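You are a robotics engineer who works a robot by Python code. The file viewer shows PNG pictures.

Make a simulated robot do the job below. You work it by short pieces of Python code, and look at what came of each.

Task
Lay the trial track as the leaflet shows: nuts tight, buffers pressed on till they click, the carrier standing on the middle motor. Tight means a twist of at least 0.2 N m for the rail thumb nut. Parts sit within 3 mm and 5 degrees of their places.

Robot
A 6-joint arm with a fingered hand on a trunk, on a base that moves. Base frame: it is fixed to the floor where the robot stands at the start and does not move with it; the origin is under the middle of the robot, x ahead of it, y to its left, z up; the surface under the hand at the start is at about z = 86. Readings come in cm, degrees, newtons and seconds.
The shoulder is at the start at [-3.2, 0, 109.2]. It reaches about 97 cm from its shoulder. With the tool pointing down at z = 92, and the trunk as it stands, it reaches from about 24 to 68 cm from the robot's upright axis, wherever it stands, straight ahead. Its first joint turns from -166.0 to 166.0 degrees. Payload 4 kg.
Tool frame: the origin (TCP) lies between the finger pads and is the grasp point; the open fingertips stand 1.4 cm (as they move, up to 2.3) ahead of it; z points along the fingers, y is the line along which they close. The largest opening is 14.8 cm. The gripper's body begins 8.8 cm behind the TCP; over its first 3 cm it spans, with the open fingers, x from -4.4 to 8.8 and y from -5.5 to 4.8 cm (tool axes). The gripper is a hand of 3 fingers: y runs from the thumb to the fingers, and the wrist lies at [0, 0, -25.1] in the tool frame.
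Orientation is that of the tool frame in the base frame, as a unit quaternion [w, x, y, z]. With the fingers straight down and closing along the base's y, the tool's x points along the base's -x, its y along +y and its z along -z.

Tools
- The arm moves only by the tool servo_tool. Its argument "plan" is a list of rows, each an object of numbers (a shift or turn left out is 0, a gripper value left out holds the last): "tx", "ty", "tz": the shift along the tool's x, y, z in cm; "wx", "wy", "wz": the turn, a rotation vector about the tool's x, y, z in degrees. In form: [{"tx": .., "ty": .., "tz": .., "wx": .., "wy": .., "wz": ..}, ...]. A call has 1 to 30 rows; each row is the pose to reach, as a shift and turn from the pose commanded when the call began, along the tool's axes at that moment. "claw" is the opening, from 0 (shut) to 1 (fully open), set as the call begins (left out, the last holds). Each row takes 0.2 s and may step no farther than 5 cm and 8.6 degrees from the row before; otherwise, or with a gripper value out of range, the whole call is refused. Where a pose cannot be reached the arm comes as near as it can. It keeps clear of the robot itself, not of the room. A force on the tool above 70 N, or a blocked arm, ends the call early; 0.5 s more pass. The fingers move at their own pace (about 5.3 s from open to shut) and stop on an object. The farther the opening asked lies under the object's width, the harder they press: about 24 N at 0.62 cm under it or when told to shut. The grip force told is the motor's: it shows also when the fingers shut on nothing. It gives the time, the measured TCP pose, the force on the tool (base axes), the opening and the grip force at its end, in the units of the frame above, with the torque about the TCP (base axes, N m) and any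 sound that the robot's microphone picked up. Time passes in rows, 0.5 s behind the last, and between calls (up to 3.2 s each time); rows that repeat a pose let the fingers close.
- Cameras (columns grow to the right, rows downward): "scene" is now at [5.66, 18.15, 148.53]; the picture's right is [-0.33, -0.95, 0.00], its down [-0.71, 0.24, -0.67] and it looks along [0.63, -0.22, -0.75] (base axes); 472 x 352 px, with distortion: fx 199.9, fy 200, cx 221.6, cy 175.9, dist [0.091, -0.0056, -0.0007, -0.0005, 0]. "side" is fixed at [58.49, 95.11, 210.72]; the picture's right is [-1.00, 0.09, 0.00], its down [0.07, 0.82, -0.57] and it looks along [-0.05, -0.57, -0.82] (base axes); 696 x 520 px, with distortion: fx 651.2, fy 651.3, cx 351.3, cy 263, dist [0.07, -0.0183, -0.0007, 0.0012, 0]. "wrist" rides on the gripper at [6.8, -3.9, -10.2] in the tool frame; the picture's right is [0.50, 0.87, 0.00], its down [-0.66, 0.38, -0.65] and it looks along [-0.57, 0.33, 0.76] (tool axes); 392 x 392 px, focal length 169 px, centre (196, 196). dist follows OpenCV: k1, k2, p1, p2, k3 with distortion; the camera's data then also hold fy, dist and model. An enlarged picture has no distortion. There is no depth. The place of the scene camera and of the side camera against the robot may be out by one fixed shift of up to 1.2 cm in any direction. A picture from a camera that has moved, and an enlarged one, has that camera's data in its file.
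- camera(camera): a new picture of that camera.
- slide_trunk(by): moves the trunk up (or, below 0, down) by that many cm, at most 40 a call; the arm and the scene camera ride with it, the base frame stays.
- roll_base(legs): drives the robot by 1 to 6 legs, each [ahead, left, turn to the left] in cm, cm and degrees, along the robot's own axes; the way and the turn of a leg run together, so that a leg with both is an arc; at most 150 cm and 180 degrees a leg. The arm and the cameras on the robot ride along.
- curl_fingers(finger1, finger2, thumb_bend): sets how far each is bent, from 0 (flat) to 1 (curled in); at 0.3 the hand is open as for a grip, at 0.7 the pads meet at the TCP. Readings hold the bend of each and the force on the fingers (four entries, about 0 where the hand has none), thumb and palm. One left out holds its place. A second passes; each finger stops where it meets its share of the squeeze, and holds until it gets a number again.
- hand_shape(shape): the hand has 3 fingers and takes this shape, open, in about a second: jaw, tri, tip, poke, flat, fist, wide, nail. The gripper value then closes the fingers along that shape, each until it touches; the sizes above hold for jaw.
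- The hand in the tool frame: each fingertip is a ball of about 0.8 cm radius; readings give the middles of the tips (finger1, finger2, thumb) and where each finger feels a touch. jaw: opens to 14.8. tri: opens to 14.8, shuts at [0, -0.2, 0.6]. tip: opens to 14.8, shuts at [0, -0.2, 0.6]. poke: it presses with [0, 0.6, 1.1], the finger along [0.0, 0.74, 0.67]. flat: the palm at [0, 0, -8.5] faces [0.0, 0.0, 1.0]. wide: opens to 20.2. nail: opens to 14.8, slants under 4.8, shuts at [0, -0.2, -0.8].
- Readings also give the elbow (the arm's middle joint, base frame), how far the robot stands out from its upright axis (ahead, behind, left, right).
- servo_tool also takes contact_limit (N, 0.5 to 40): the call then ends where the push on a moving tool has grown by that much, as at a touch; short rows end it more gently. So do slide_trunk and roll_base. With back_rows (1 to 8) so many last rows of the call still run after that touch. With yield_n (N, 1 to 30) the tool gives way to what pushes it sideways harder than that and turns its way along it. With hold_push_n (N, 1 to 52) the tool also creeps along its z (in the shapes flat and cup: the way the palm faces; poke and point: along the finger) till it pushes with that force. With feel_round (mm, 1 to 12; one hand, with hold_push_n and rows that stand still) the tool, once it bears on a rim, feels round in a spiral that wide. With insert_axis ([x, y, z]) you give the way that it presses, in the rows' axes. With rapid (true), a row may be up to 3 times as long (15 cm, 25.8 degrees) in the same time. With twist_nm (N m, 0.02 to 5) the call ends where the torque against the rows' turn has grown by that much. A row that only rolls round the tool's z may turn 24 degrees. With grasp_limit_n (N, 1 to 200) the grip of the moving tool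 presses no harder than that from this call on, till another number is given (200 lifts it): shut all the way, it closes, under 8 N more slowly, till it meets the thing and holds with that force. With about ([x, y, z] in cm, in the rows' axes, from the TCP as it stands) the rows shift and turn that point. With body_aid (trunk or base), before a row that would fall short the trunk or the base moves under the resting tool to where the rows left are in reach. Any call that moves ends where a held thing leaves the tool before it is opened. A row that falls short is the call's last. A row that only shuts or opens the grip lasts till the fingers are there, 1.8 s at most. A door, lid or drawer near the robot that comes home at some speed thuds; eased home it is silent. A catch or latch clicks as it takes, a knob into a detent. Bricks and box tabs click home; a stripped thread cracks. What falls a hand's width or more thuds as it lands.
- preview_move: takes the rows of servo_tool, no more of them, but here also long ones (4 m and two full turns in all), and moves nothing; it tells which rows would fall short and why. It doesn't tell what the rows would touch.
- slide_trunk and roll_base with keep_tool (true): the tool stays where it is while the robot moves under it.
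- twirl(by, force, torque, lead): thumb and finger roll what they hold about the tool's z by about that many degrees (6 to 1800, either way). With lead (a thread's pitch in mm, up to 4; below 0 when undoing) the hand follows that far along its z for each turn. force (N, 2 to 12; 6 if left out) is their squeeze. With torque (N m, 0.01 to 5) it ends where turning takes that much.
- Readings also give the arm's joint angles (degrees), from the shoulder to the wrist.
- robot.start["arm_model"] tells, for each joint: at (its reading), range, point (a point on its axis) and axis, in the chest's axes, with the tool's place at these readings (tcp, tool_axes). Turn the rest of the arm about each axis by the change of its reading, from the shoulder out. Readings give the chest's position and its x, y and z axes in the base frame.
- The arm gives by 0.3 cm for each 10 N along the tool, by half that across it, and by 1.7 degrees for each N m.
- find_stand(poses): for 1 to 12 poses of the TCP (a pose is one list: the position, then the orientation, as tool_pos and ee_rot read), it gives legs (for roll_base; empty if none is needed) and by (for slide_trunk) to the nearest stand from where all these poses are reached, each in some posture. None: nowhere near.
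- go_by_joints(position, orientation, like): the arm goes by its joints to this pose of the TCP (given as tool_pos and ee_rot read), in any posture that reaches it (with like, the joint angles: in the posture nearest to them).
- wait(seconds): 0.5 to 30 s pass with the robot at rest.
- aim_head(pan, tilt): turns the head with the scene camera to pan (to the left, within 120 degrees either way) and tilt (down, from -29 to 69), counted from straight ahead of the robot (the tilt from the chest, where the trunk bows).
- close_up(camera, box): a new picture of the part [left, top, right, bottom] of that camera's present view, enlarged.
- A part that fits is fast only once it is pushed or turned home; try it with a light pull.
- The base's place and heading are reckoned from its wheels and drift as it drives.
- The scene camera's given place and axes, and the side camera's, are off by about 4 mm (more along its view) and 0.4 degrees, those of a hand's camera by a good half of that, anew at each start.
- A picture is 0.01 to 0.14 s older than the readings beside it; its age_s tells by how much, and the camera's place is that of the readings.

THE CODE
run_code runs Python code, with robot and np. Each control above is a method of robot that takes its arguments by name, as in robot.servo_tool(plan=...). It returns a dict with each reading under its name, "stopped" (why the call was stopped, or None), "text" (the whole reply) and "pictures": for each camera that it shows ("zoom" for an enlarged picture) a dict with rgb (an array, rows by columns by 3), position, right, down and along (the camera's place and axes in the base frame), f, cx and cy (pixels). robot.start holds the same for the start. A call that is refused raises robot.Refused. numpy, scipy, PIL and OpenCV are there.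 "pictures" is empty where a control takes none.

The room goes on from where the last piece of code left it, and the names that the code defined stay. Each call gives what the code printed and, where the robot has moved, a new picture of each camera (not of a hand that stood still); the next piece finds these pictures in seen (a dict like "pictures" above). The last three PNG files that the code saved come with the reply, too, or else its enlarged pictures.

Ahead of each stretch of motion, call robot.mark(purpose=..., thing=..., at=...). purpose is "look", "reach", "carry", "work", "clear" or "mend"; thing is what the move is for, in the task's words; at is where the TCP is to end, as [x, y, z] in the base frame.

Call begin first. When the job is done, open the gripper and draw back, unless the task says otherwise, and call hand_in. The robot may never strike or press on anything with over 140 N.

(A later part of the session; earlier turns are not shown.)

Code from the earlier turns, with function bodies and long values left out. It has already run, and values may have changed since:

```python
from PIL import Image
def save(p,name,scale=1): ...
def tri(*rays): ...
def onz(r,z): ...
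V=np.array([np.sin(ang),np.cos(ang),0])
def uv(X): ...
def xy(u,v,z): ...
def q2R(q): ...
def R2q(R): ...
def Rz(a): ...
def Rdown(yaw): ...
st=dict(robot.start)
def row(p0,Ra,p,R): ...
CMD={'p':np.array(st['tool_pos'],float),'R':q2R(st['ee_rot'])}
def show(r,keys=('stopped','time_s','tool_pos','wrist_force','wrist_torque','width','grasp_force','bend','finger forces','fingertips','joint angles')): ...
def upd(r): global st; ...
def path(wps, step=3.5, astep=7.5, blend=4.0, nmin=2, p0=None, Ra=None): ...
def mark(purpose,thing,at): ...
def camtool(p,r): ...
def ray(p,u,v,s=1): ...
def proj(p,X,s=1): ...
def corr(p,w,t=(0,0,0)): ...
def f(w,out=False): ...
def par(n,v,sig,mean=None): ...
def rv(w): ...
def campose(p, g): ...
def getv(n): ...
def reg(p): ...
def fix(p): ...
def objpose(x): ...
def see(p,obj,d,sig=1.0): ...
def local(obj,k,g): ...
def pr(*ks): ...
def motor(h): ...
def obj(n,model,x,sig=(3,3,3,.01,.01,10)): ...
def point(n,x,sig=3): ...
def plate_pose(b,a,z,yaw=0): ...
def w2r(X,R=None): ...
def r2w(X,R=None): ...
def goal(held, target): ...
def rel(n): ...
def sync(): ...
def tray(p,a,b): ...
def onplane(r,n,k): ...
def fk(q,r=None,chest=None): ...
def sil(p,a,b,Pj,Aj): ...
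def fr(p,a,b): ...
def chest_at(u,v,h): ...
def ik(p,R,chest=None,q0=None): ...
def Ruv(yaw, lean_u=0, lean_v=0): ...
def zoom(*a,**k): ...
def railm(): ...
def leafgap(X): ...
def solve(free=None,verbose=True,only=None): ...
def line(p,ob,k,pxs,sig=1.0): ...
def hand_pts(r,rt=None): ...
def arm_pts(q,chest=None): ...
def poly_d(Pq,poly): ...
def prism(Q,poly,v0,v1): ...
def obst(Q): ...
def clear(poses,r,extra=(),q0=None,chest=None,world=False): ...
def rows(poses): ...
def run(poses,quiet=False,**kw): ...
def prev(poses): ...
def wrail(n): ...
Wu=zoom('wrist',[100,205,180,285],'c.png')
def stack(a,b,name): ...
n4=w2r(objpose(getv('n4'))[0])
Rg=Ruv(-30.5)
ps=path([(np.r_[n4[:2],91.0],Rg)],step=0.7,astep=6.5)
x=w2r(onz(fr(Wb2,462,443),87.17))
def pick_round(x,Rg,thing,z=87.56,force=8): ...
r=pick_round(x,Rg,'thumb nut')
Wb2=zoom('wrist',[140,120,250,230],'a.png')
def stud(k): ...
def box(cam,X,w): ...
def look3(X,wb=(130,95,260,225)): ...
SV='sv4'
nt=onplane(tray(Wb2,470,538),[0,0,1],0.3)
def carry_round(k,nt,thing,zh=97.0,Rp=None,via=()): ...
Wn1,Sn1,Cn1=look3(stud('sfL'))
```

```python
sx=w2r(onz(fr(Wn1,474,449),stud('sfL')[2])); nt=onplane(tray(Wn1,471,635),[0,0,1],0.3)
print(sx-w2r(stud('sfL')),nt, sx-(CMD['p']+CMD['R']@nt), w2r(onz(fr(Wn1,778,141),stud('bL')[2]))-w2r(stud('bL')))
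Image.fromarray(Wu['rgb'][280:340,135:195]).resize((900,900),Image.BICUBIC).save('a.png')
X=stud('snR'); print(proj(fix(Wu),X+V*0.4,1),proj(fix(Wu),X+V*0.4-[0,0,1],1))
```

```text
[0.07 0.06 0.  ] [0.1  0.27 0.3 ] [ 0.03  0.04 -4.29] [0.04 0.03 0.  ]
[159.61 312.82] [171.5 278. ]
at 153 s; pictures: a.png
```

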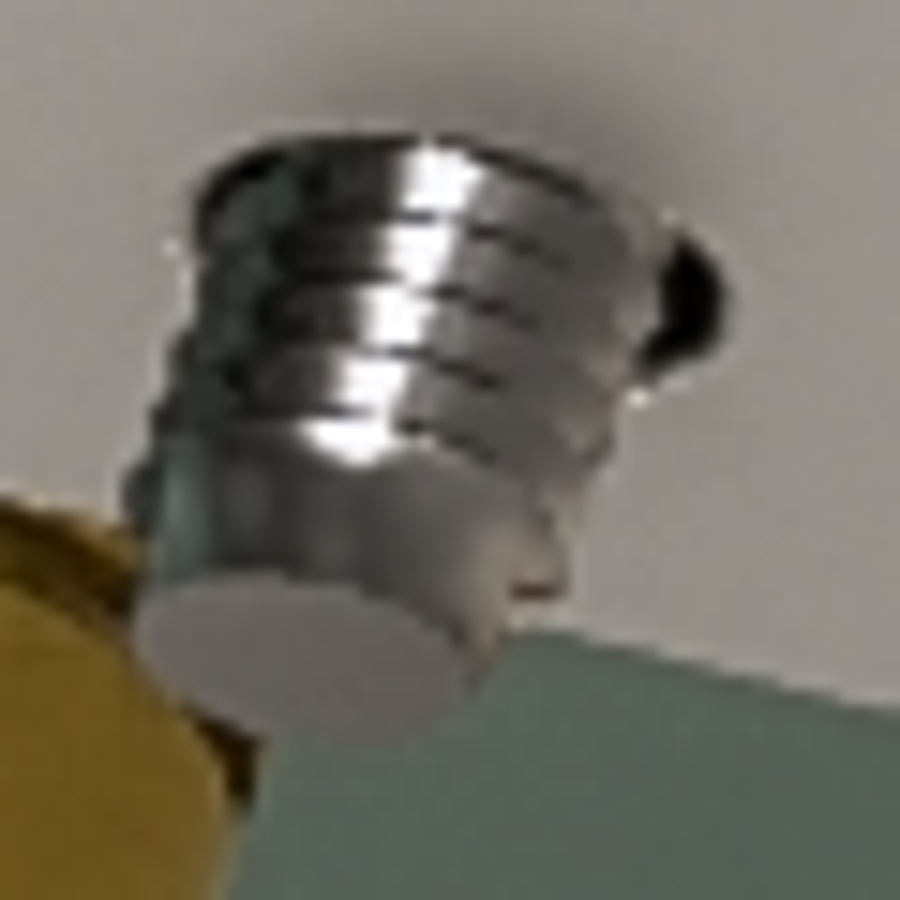

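```python
import inspect
print(CMD); show(st)
print(sx, nt)
W,S,C=look3(stud('sfL'))
```

```text
{'p': array([53.4 , 50.8 , 96.88]), 'R': array([[-0.8,  0.6,  0. ],
       [ 0.6,  0.8,  0. ],
       [-0. ,  0. , -1. ]])}
{'stopped': None, 'time_s': 152.6, 'tool_pos': [53.4, 50.8, 96.88], 'wrist_force': [-0.6, -0.2, 0.2], 'wrist_torque': [0.01, 0.01, 0.0], 'width': 2.04, 'grasp_force': 7.7, 'bend': [0.65, 0.65, 0.65], 'finger forces': [7.3, 6.3, 0.0, 0.0, 6.9, 0.0], 'fingertips': [[1.58, 0.96, 0.5], [-1.51, 0.93, 0.53], [0.05, -1.46, 0.48]], 'joint angles': [-27.7, 16.7, 0.0, 130.5, -3.9, 28.8, -29.1]}
  extra {'touch': [[1.17, 0.73, 0.44], [-0.89, 0.77, 0.52], [0.1, -0.95, 0.49]], "joints allow a turn about the tool's z of": [200.0, -140.0]}
  uv [47.36 56.48 96.88] rot vs down [-36.94   0.07  -0.14]
[53.51 51.11 92.29] [0.1  0.27 0.3 ]
at 153 s; pictures: a.png, b.png, c.png
```

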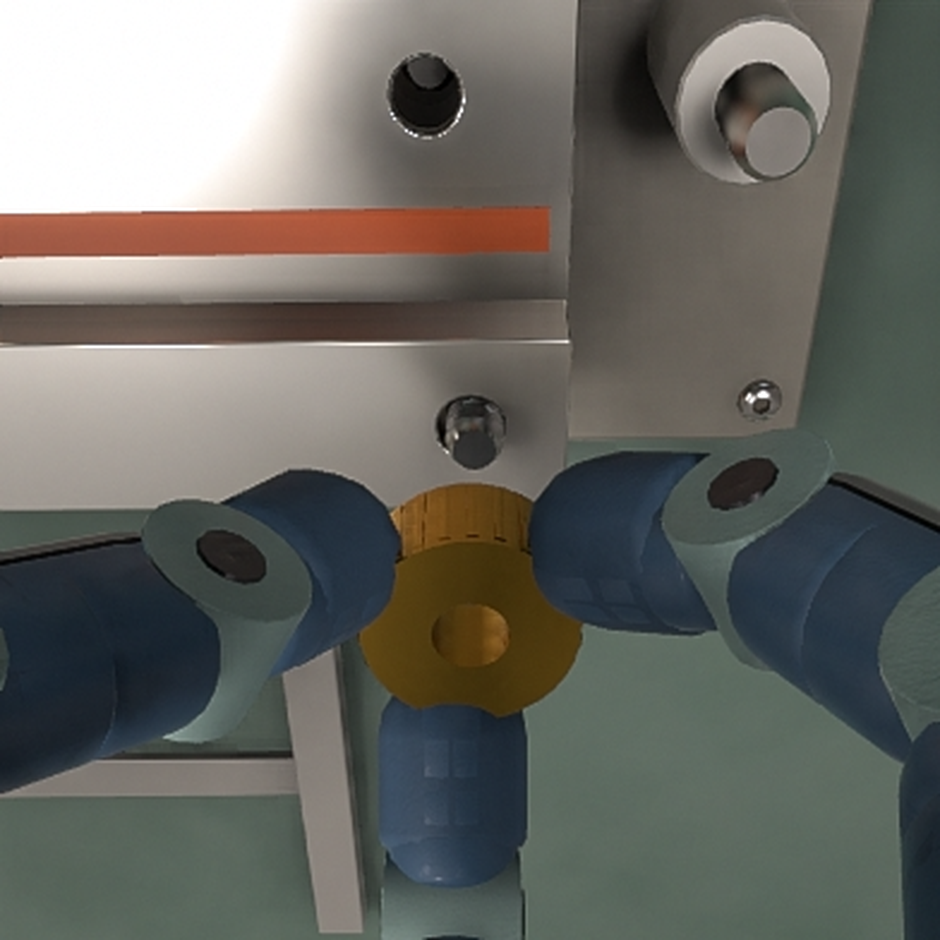

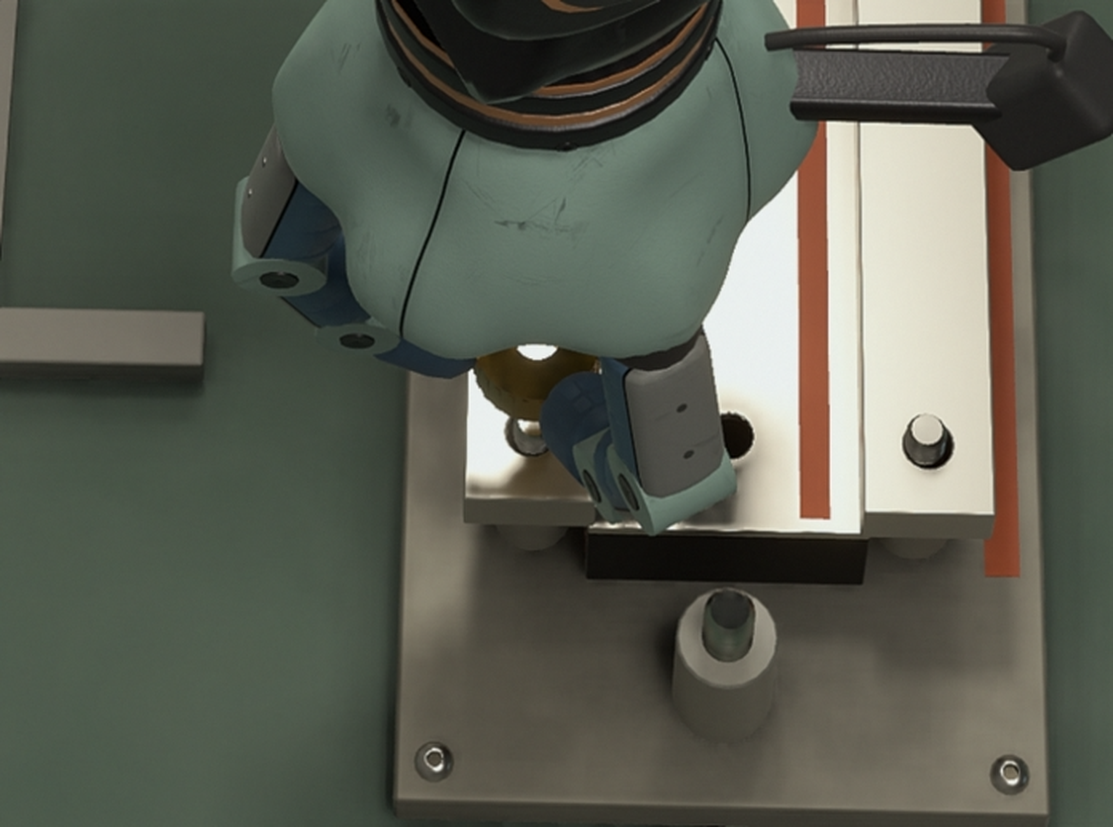

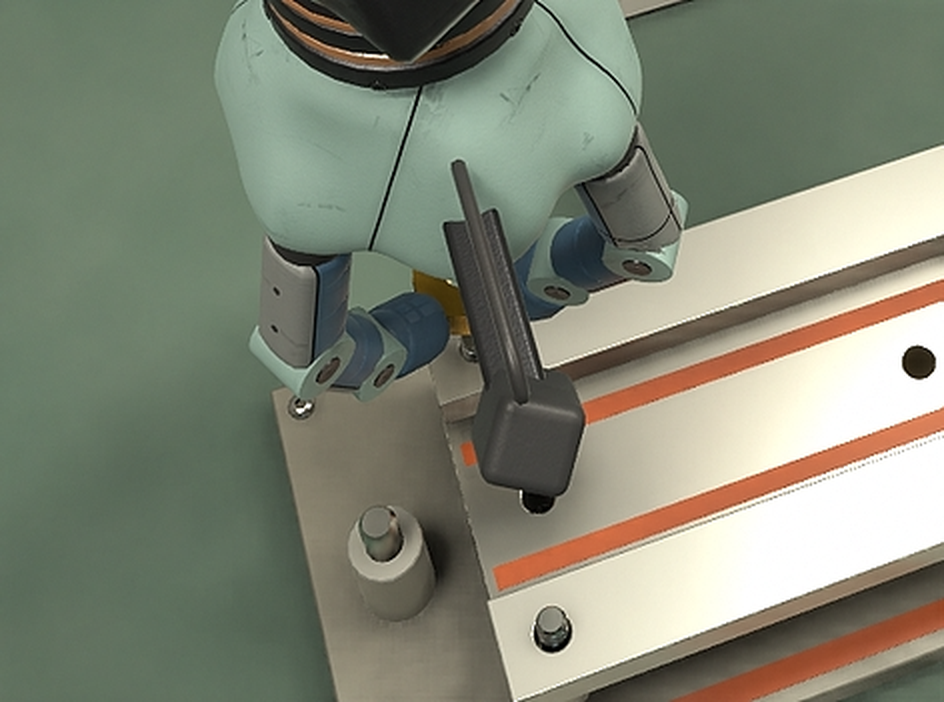

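```python
p=CMD['p']+[0.03,0.04,0]; Rc=CMD['R']
mark('carry','rail thumb nut',np.r_[p[:2],93.4])
r=run(path([(np.r_[p[:2],94.2],Rc)],step=1.2)[:-1]+[(np.r_[p[:2],z],Rc) for z in np.arange(94.15,93.15,-0.12)],contact_limit=3)
print(r['text'])
W,S,C=look3(stud('sfL'))
```

```text
{'stopped': "stopped in row 12: the force on the tool changed by as much as was asked; the commanded pose now lies on the row's line, as far along as the tool got", 'time_s': 155.7, 'tool_pos': [53.44, 50.87, 93.65], 'wrist_force': [0.0, -0.2, -2.1], 'wrist_torque': [0.01, -0.01, 0.0], 'width': 2.01, 'grasp_force': 8.1, 'bend': [0.64, 0.65, 0.65], 'finger forces': [6.9, 6.3, 0.0, 0.0, 5.5, 0.1], 'fingertips': [[1.58, 0.96, 0.5], [-1.51, 0.93, 0.53], [0.05, -1.46, 0.48]], 'joint angles': [-27.5, 21.6, 0.0, 131.0, -4.5, 23.4, -28.5]}
  extra {'touch': [[1.13, 0.7, 0.47], [-0.88, 0.76, 0.54], [0.1, -0.86, 0.47]], "joints allow a turn about the tool's z of": [200.0, -140.0], 'stopped in row 12': "the force on the tool changed by as much as was asked; the commanded pose now lies on the row's line, as far along as the tool got"}
  uv [47.39 56.55 93.65] rot vs down [-36.94   0.18  -0.18]
time_s: 155.7
tool_pos: [53.44, 50.87, 93.65]
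ee_rot: [0.001, 0.317, 0.949, 0.002]
wrist_force: [0.0, -0.2, -2.1]
wrist_torque: [0.01, -0.01, 0.0]
width: 2.01
grasp_force: 8.1
shape: tip
bend: [0.64, 0.65, 0.65]
finger forces: [6.9, 6.3, 0.0, 0.0, 5.5, 0.1]
fingertips: [[1.58, 0.96, 0.5], [-1.51, 0.93, 0.53], [0.05, -1.46, 0.48]]
touch: [[1.13, 0.7, 0.47], [-0.88, 0.76, 0.54], [0.1, -0.86, 0.47]]
joint angles: [-27.5, 21.6, 0.0, 131.0, -4.5, 23.4, -28.5]
elbow: [37.49, 43.4, 148.77]
joints allow a turn about the tool's z of: [200.0, -140.0]
trunk travel left (down, up): [-31.3, 0.3]
robot x, y, heading: [19.96, 38.05, -7.1]
stands out: [38.0, 26.0, 35.4, 26.0]
chest position: [15.86, 38.25, 116.87]
chest axes: [[0.9899, -0.1208, -0.0742], [0.1212, 0.9926, 0.0], [0.0737, -0.0089, 0.9972]]
head pan, tilt: [-19.0, 48.2]
stopped in row 12: the force on the tool changed by as much as was asked; the commanded pose now lies on the row's line, as far along as the tool got
at 156 s; pictures: scene, wrist, side, a.png, b.png, c.png
```

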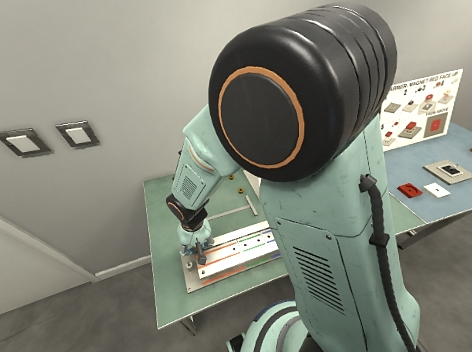

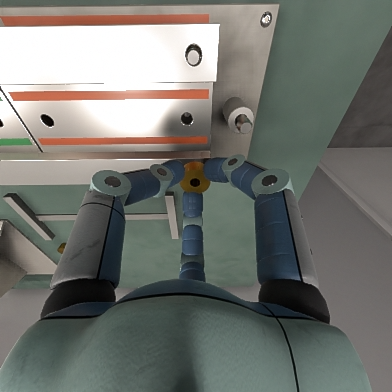

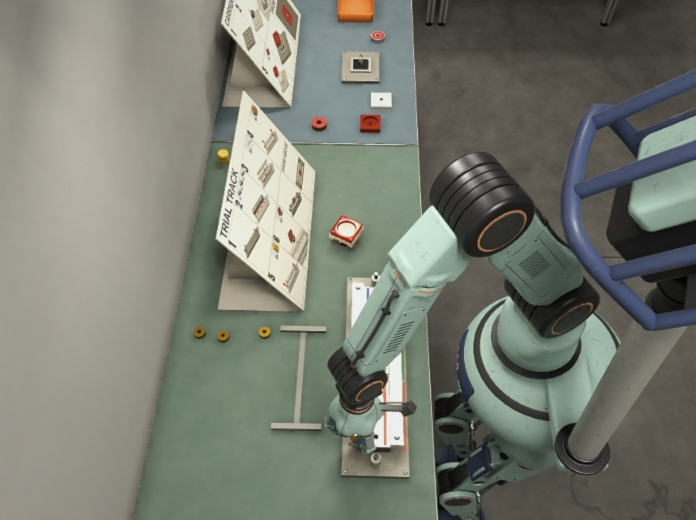

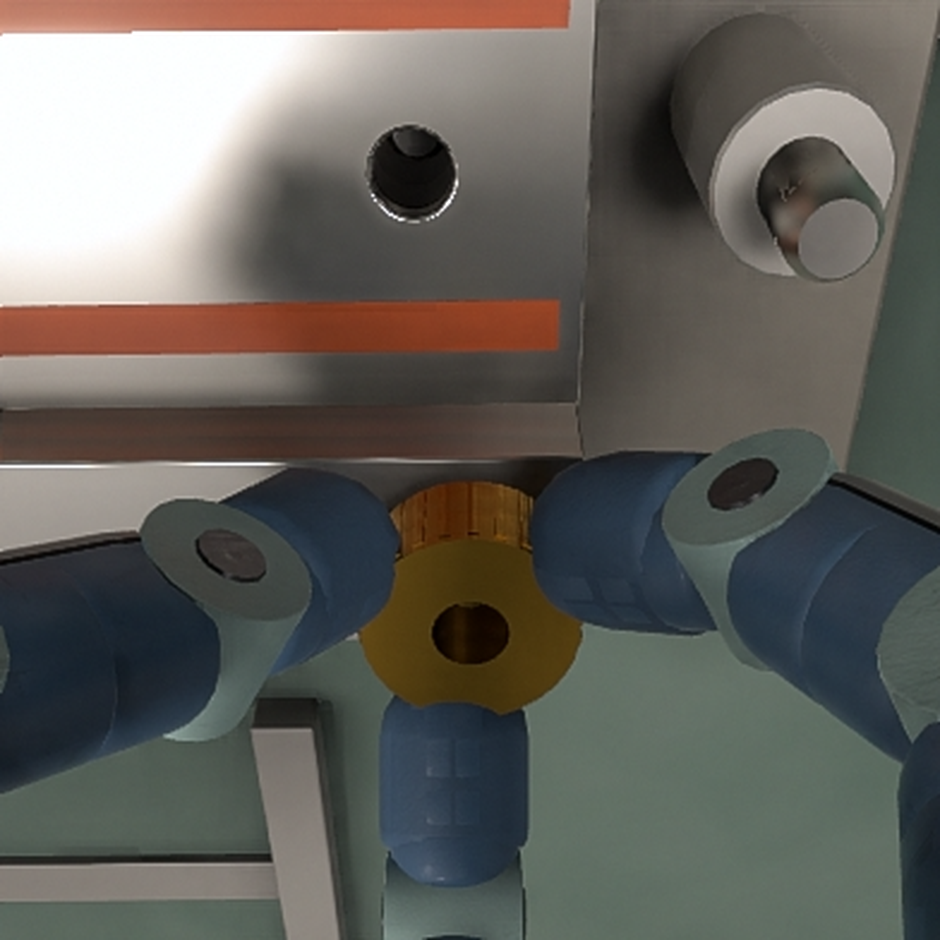

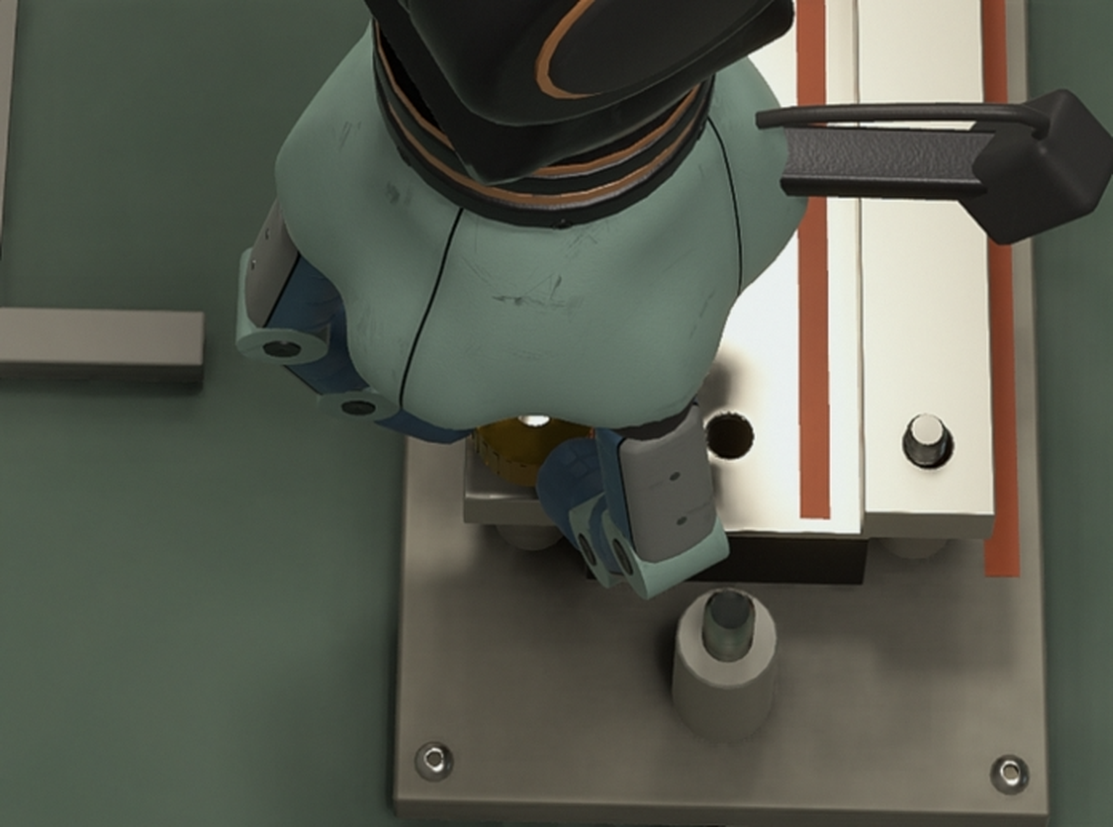

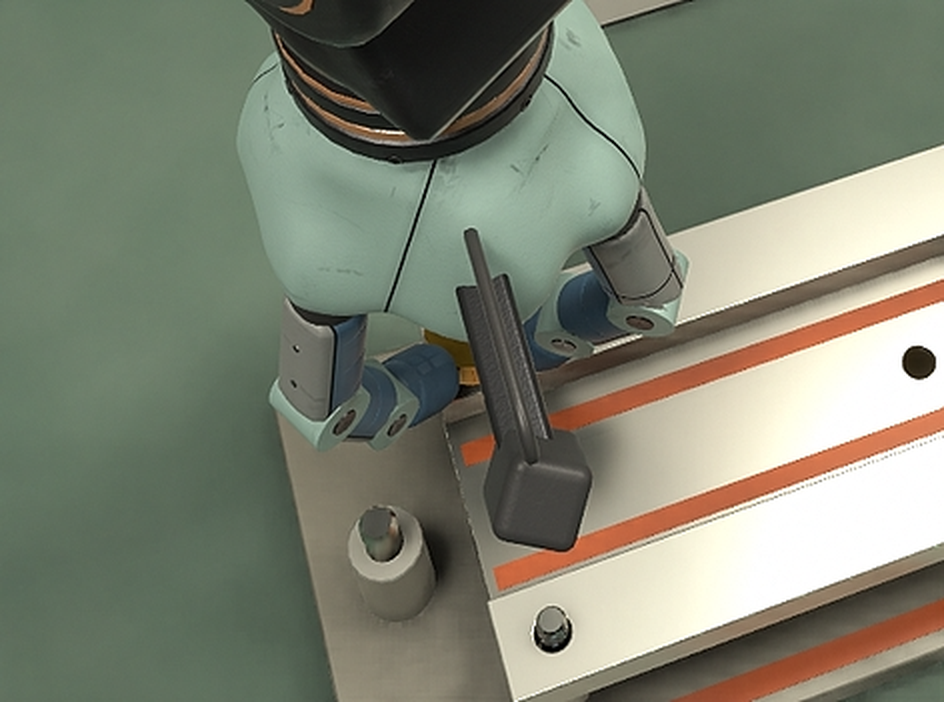

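```python
mark('work','rail thumb nut',np.r_[CMD['p'][:2],93.1])
r=upd(robot.twirl(by=360,lead=1.25,torque=0.3)); print(r['text']); sync()
W,S,C=look3(stud('sfL'))
```

```text
time_s: 171.0
tool_pos: [53.4, 51.11, 93.37]
ee_rot: [-0.001, 0.948, -0.319, -0.001]
wrist_force: [-0.5, 0.2, -0.6]
mean force: [-0.32, 0.31, -0.1]
wrist_torque: [-0.02, 0.0, 0.0]
width: 2.79
grasp_force: 0.0
shape: tip
bend: [0.63, 0.63, 0.62]
finger forces: [0.0, 0.1, 0.1, 0.0, 0.0, 0.0]
fingertips: [[1.93, 1.06, 0.58], [-1.8, 1.01, 0.51], [-0.05, -2.13, 0.58]]
joint angles: [-27.9, 22.1, 0.0, 130.6, -4.5, 23.6, 152.3]
elbow: [38.11, 43.92, 148.27]
trunk travel left (down, up): [-31.3, 0.3]
robot x, y, heading: [19.96, 38.05, -7.1]
stands out: [42.9, 26.0, 35.4, 26.0]
chest position: [15.85, 38.25, 116.87]
chest axes: [[0.9899, -0.1208, -0.0741], [0.1212, 0.9926, 0.0], [0.0735, -0.009, 0.9973]]
head pan, tilt: [-19.0, 48.2]
fingers rolled: 360.0
strokes: 3
at 171 s; pictures: scene, wrist, side, a.png, b.png, c.png
```

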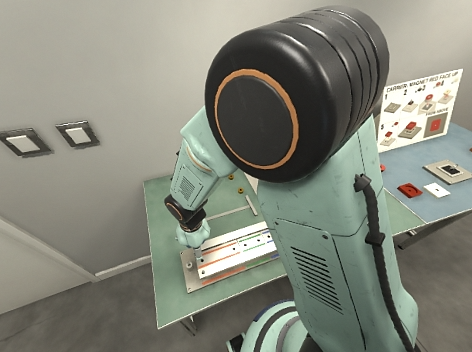

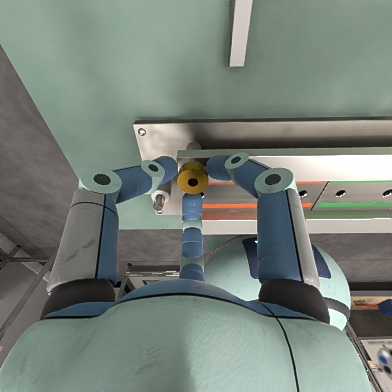

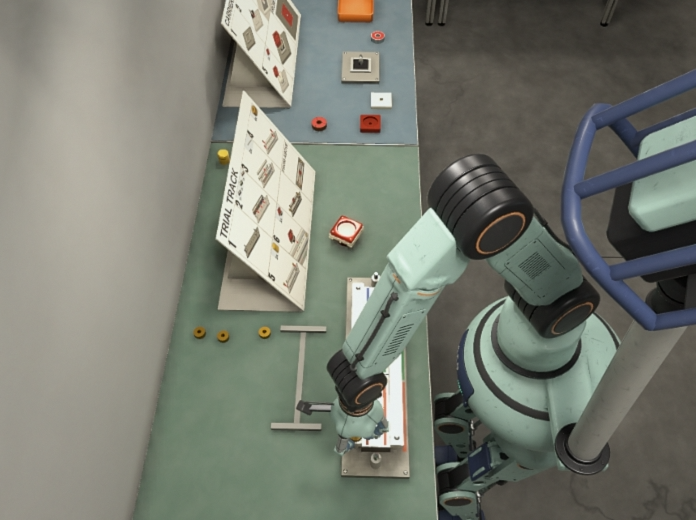

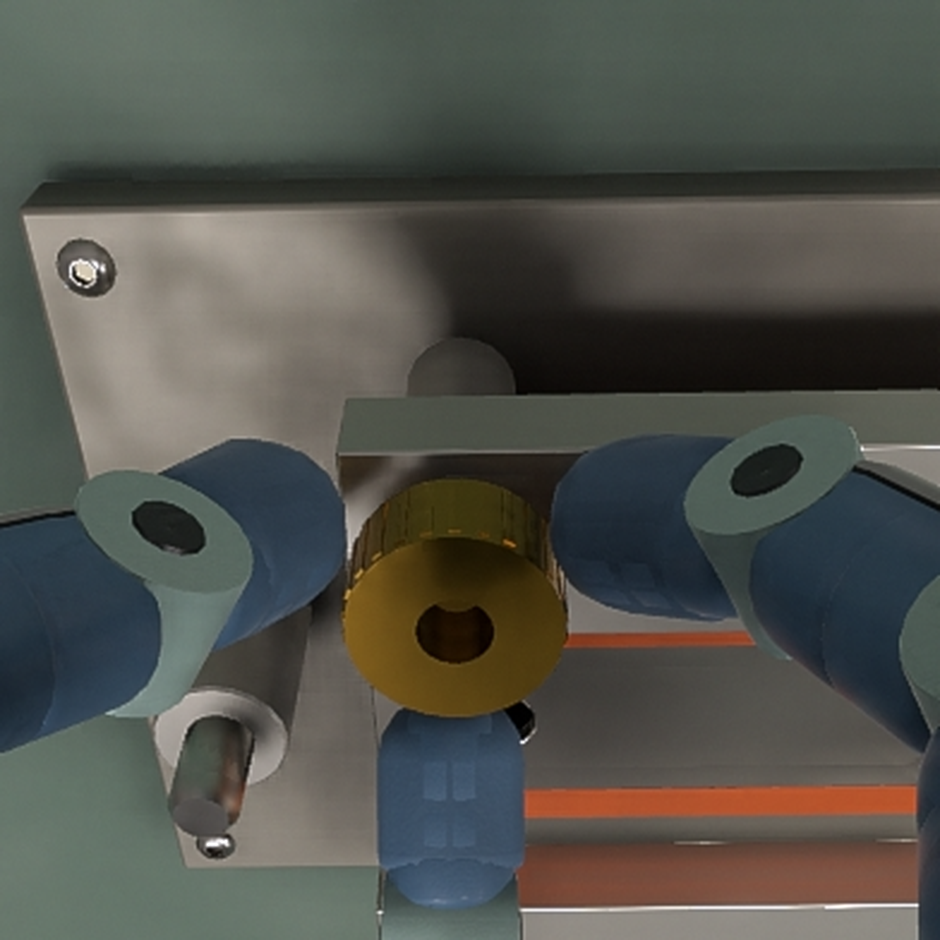

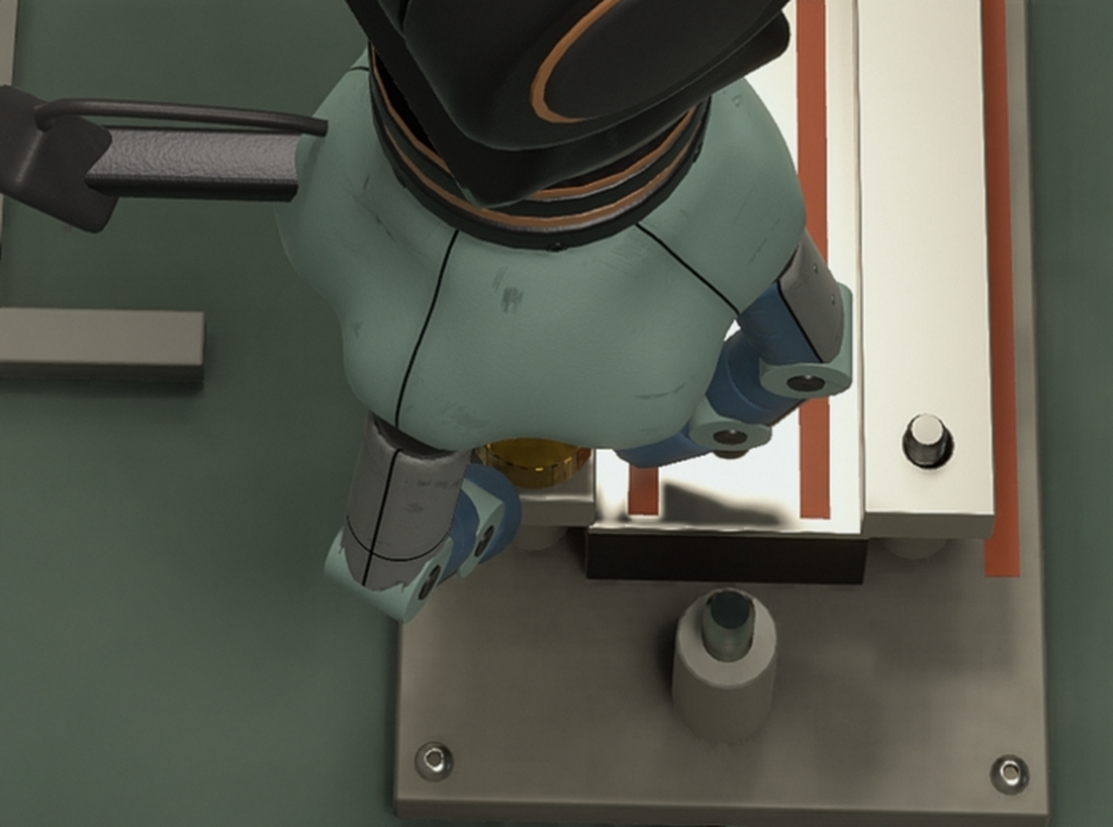

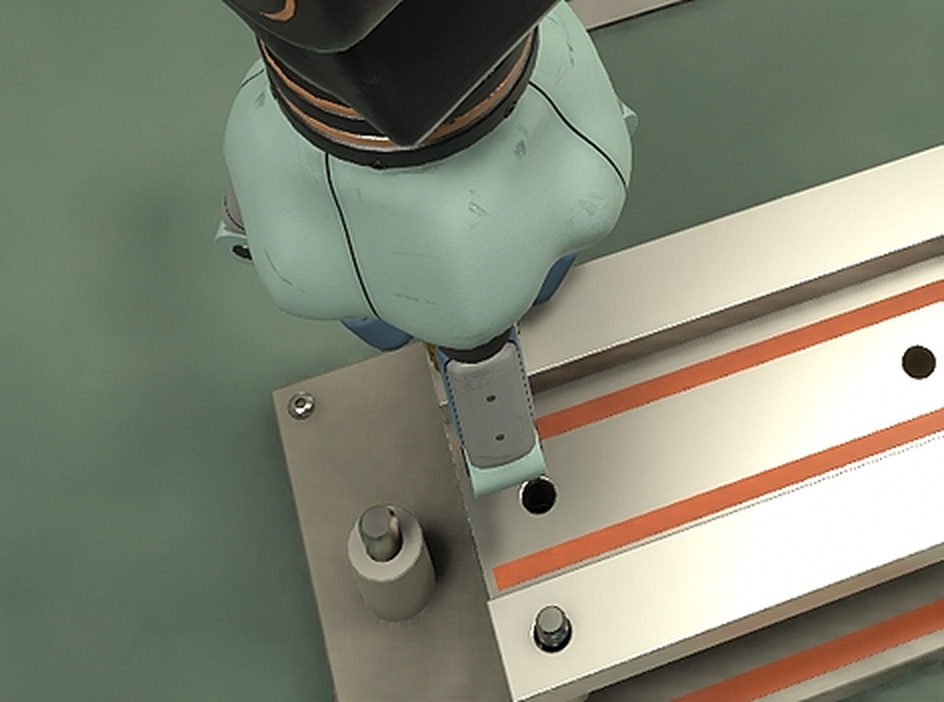

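```python
ray=fr(W,455,633)
for z in (92.7,92.9,93.1,93.3): print(z, uv(onz(ray,z)))
print(uv(stud('sfL')), uv(r2w(sx)))
# rail top edge & thickness
print(uv(onz(fr(W,339,455),91.5)))
Z=zoom('wrist',[165,150,225,210],'a.png')
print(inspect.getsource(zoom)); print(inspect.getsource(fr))
```

```text
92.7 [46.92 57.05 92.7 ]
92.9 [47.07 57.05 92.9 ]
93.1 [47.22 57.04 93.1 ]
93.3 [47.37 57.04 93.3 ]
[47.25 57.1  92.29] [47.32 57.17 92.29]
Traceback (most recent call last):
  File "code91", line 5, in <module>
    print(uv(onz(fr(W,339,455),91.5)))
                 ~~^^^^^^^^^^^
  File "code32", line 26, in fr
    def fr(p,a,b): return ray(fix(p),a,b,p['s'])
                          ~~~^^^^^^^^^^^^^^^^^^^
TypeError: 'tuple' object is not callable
at 171 s; pictures: none, as the robot has not moved
```

```python
import linecache,re,ast
src=None
for k in sorted([k for k in linecache.cache if re.match(r'code\d+$',k)],key=lambda s:int(s[4:])):
    t=''.join(linecache.cache[k][2])
    try: tree=ast.parse(t)
    except Exception: continue
    for n_ in tree.body:
        if isinstance(n_,ast.FunctionDef) and n_.name=='ray': src=ast.get_source_segment(t,n_); print(k)
print(src); exec(src,globals())
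print(uv(onz(fr(W,339,455),91.5)))
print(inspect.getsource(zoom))
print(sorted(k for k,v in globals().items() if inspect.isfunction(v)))
Z=zoom('wrist',[165,150,225,210],'a.png')
```

```text
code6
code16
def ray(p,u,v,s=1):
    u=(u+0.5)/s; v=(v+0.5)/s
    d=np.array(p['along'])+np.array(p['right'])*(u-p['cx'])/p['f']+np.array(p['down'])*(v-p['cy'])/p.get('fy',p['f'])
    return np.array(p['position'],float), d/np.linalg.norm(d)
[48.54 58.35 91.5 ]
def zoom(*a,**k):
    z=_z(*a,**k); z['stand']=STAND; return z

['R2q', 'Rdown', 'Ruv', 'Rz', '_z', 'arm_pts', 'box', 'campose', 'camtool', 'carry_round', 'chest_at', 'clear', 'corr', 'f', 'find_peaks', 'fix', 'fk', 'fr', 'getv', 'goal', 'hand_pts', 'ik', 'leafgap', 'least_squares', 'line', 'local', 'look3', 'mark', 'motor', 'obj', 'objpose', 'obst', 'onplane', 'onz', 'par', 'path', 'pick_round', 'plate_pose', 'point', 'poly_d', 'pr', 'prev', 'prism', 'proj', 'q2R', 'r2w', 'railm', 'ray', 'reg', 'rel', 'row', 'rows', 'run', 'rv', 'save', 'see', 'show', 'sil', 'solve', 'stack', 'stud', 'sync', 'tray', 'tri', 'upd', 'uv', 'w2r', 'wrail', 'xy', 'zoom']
at 171 s; pictures: a.png
```

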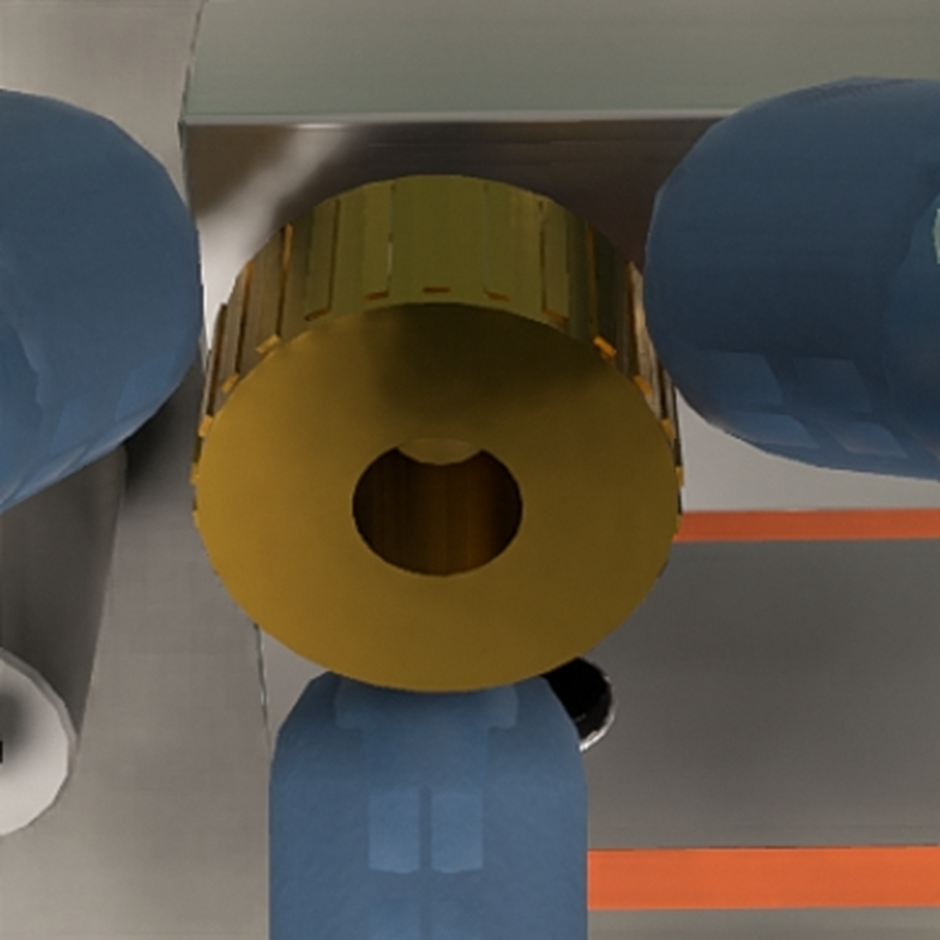

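```python
r=upd(robot.twirl(by=1080,lead=1.25,torque=0.3)); print(r['text']); sync()
W,S,C=look3(stud('sfL'))
```

```text
time_s: 245.6
tool_pos: [54.14, 50.83, 92.94]
ee_rot: [-0.002, 0.944, -0.329, 0.0]
wrist_force: [0.4, -0.8, -0.1]
mean force: [-0.25, -0.73, -1.08]
wrist_torque: [0.0, -0.02, 0.03]
width: 4.81
grasp_force: 0.0
shape: tip
bend: [0.57, 0.57, 0.57]
finger forces: [0.1, 0.0, 0.0, 0.1, 0.0, 0.0]
fingertips: [[2.78, 1.61, 0.61], [-2.8, 1.58, 0.63], [0.0, -3.14, 0.68]]
joint angles: [-26.9, 23.0, 0.0, 130.0, -4.4, 23.0, 152.5]
elbow: [38.22, 43.64, 148.35]
trunk travel left (down, up): [-31.3, 0.3]
robot x, y, heading: [19.96, 38.05, -7.1]
stands out: [43.5, 26.0, 35.4, 26.0]
chest position: [15.85, 38.25, 116.87]
chest axes: [[0.9899, -0.1208, -0.0741], [0.1212, 0.9926, 0.0], [0.0736, -0.009, 0.9973]]
head pan, tilt: [-19.0, 48.2]
fingers rolled: 781.0
strokes: 9
at 246 s; pictures: scene, wrist, side, a.png, b.png, c.png
```

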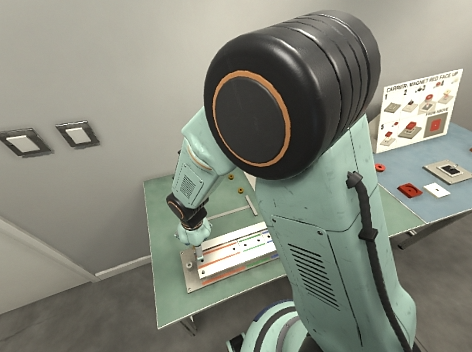

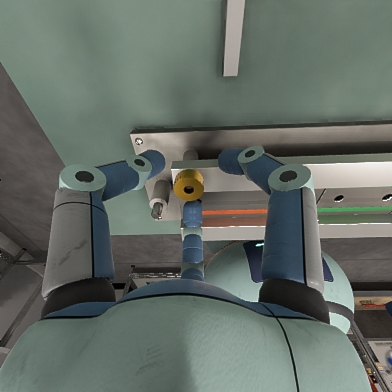

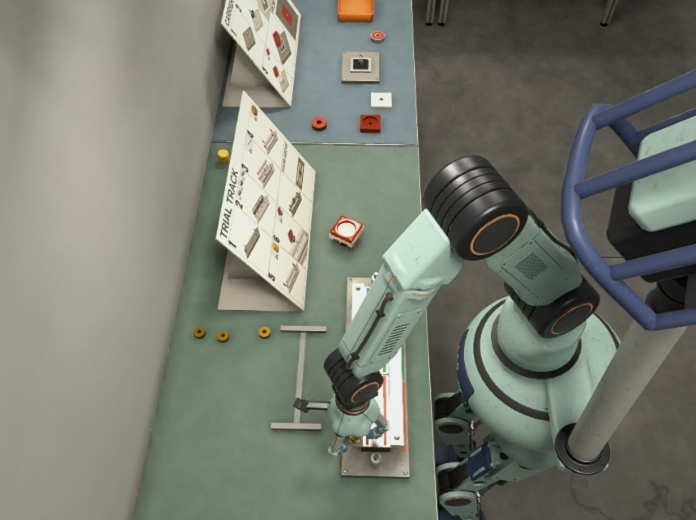

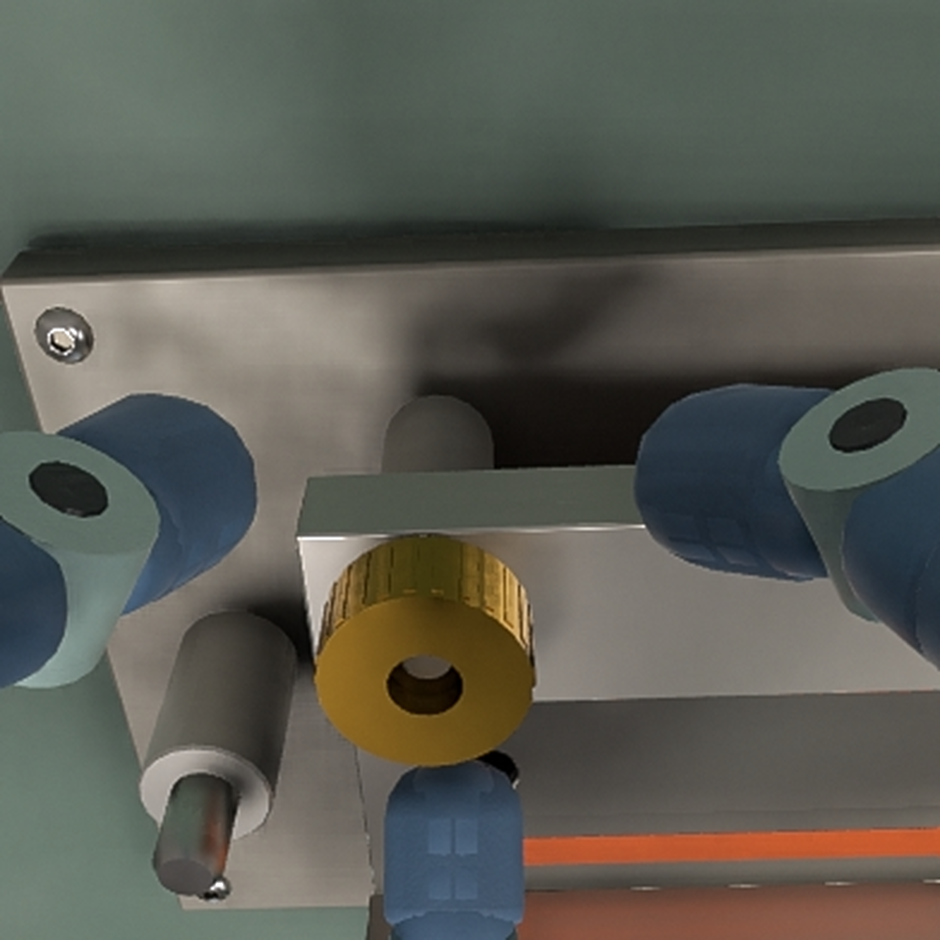

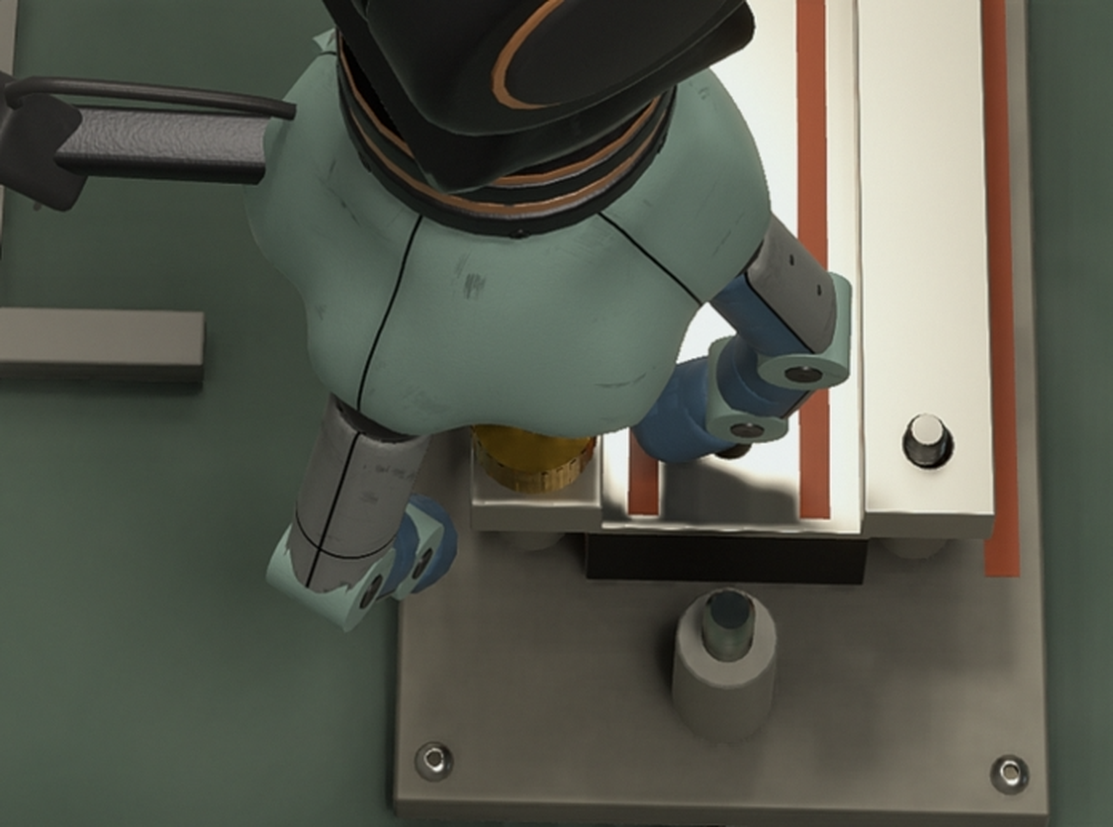

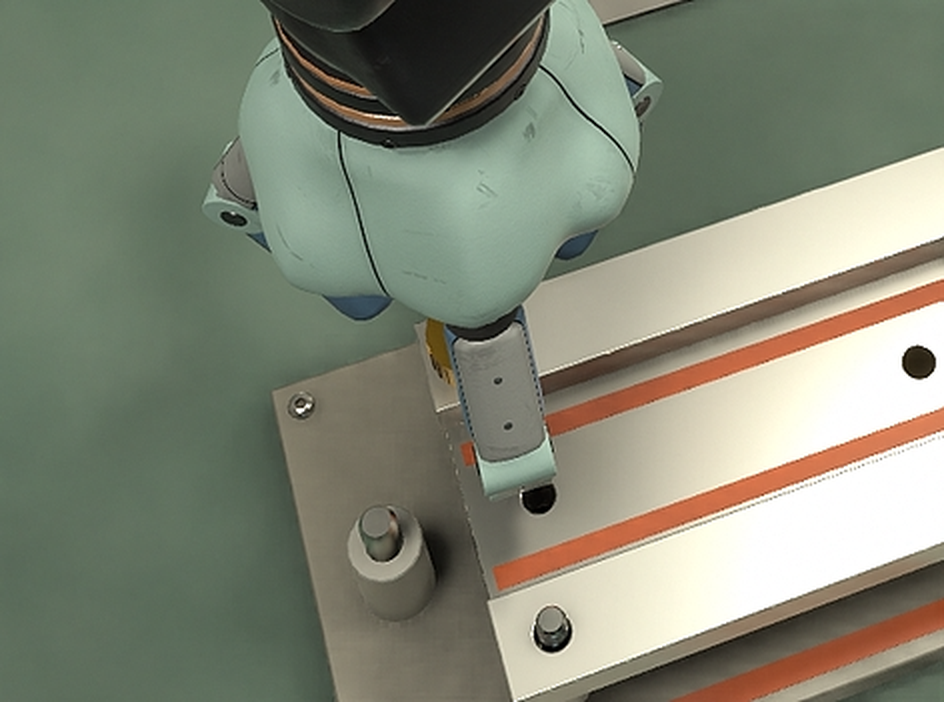

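```python
print({k:v for k,v in r.items() if k not in ('text','pictures')})
ry=fr(W,424.5,685)
for z in (92.5,92.7,92.9,93.1): print(z, uv(onz(ry,z)))
print(uv(onz(fr(W,298,538),91.5)))
Z=zoom('wrist',[158,152,218,212],'a.png')
Z2=zoom('side',box('side',stud('sfL'),60),'b.png')
```

```text
{'stopped': None, 'time_s': 245.6, 'tool_pos': [54.14, 50.83, 92.94], 'ee_rot': [-0.002, 0.944, -0.329, 0.0], 'wrist_force': [0.4, -0.8, -0.1], 'mean force': [-0.25, -0.73, -1.08], 'wrist_torque': [0.0, -0.02, 0.03], 'width': 4.81, 'grasp_force': 0.0, 'shape': 'tip', 'bend': [0.57, 0.57, 0.57], 'finger forces': [0.1, 0.0, 0.0, 0.1, 0.0, 0.0], 'fingertips': [[2.78, 1.61, 0.61], [-2.8, 1.58, 0.63], [0.0, -3.14, 0.68]], 'joint angles': [-26.9, 23.0, 0.0, 130.0, -4.4, 23.0, 152.5], 'elbow': [38.22, 43.64, 148.35], 'trunk travel left (down, up)': [-31.3, 0.3], 'robot x, y, heading': [19.96, 38.05, -7.1], 'stands out': [43.5, 26.0, 35.4, 26.0], 'chest position': [15.85, 38.25, 116.87], 'chest axes': [[0.9899, -0.1208, -0.0741], [0.1212, 0.9926, 0.0], [0.0736, -0.009, 0.9973]], 'head pan, tilt': [-19.0, 48.2], 'fingers rolled': 781.0, 'strokes': 9}
92.5 [47.13 57.25 92.5 ]
92.7 [47.29 57.23 92.7 ]
92.9 [47.45 57.21 92.9 ]
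93.1 [47.61 57.2  93.1 ]
[48.52 58.65 91.5 ]
at 246 s; pictures: a.png, b.png
```

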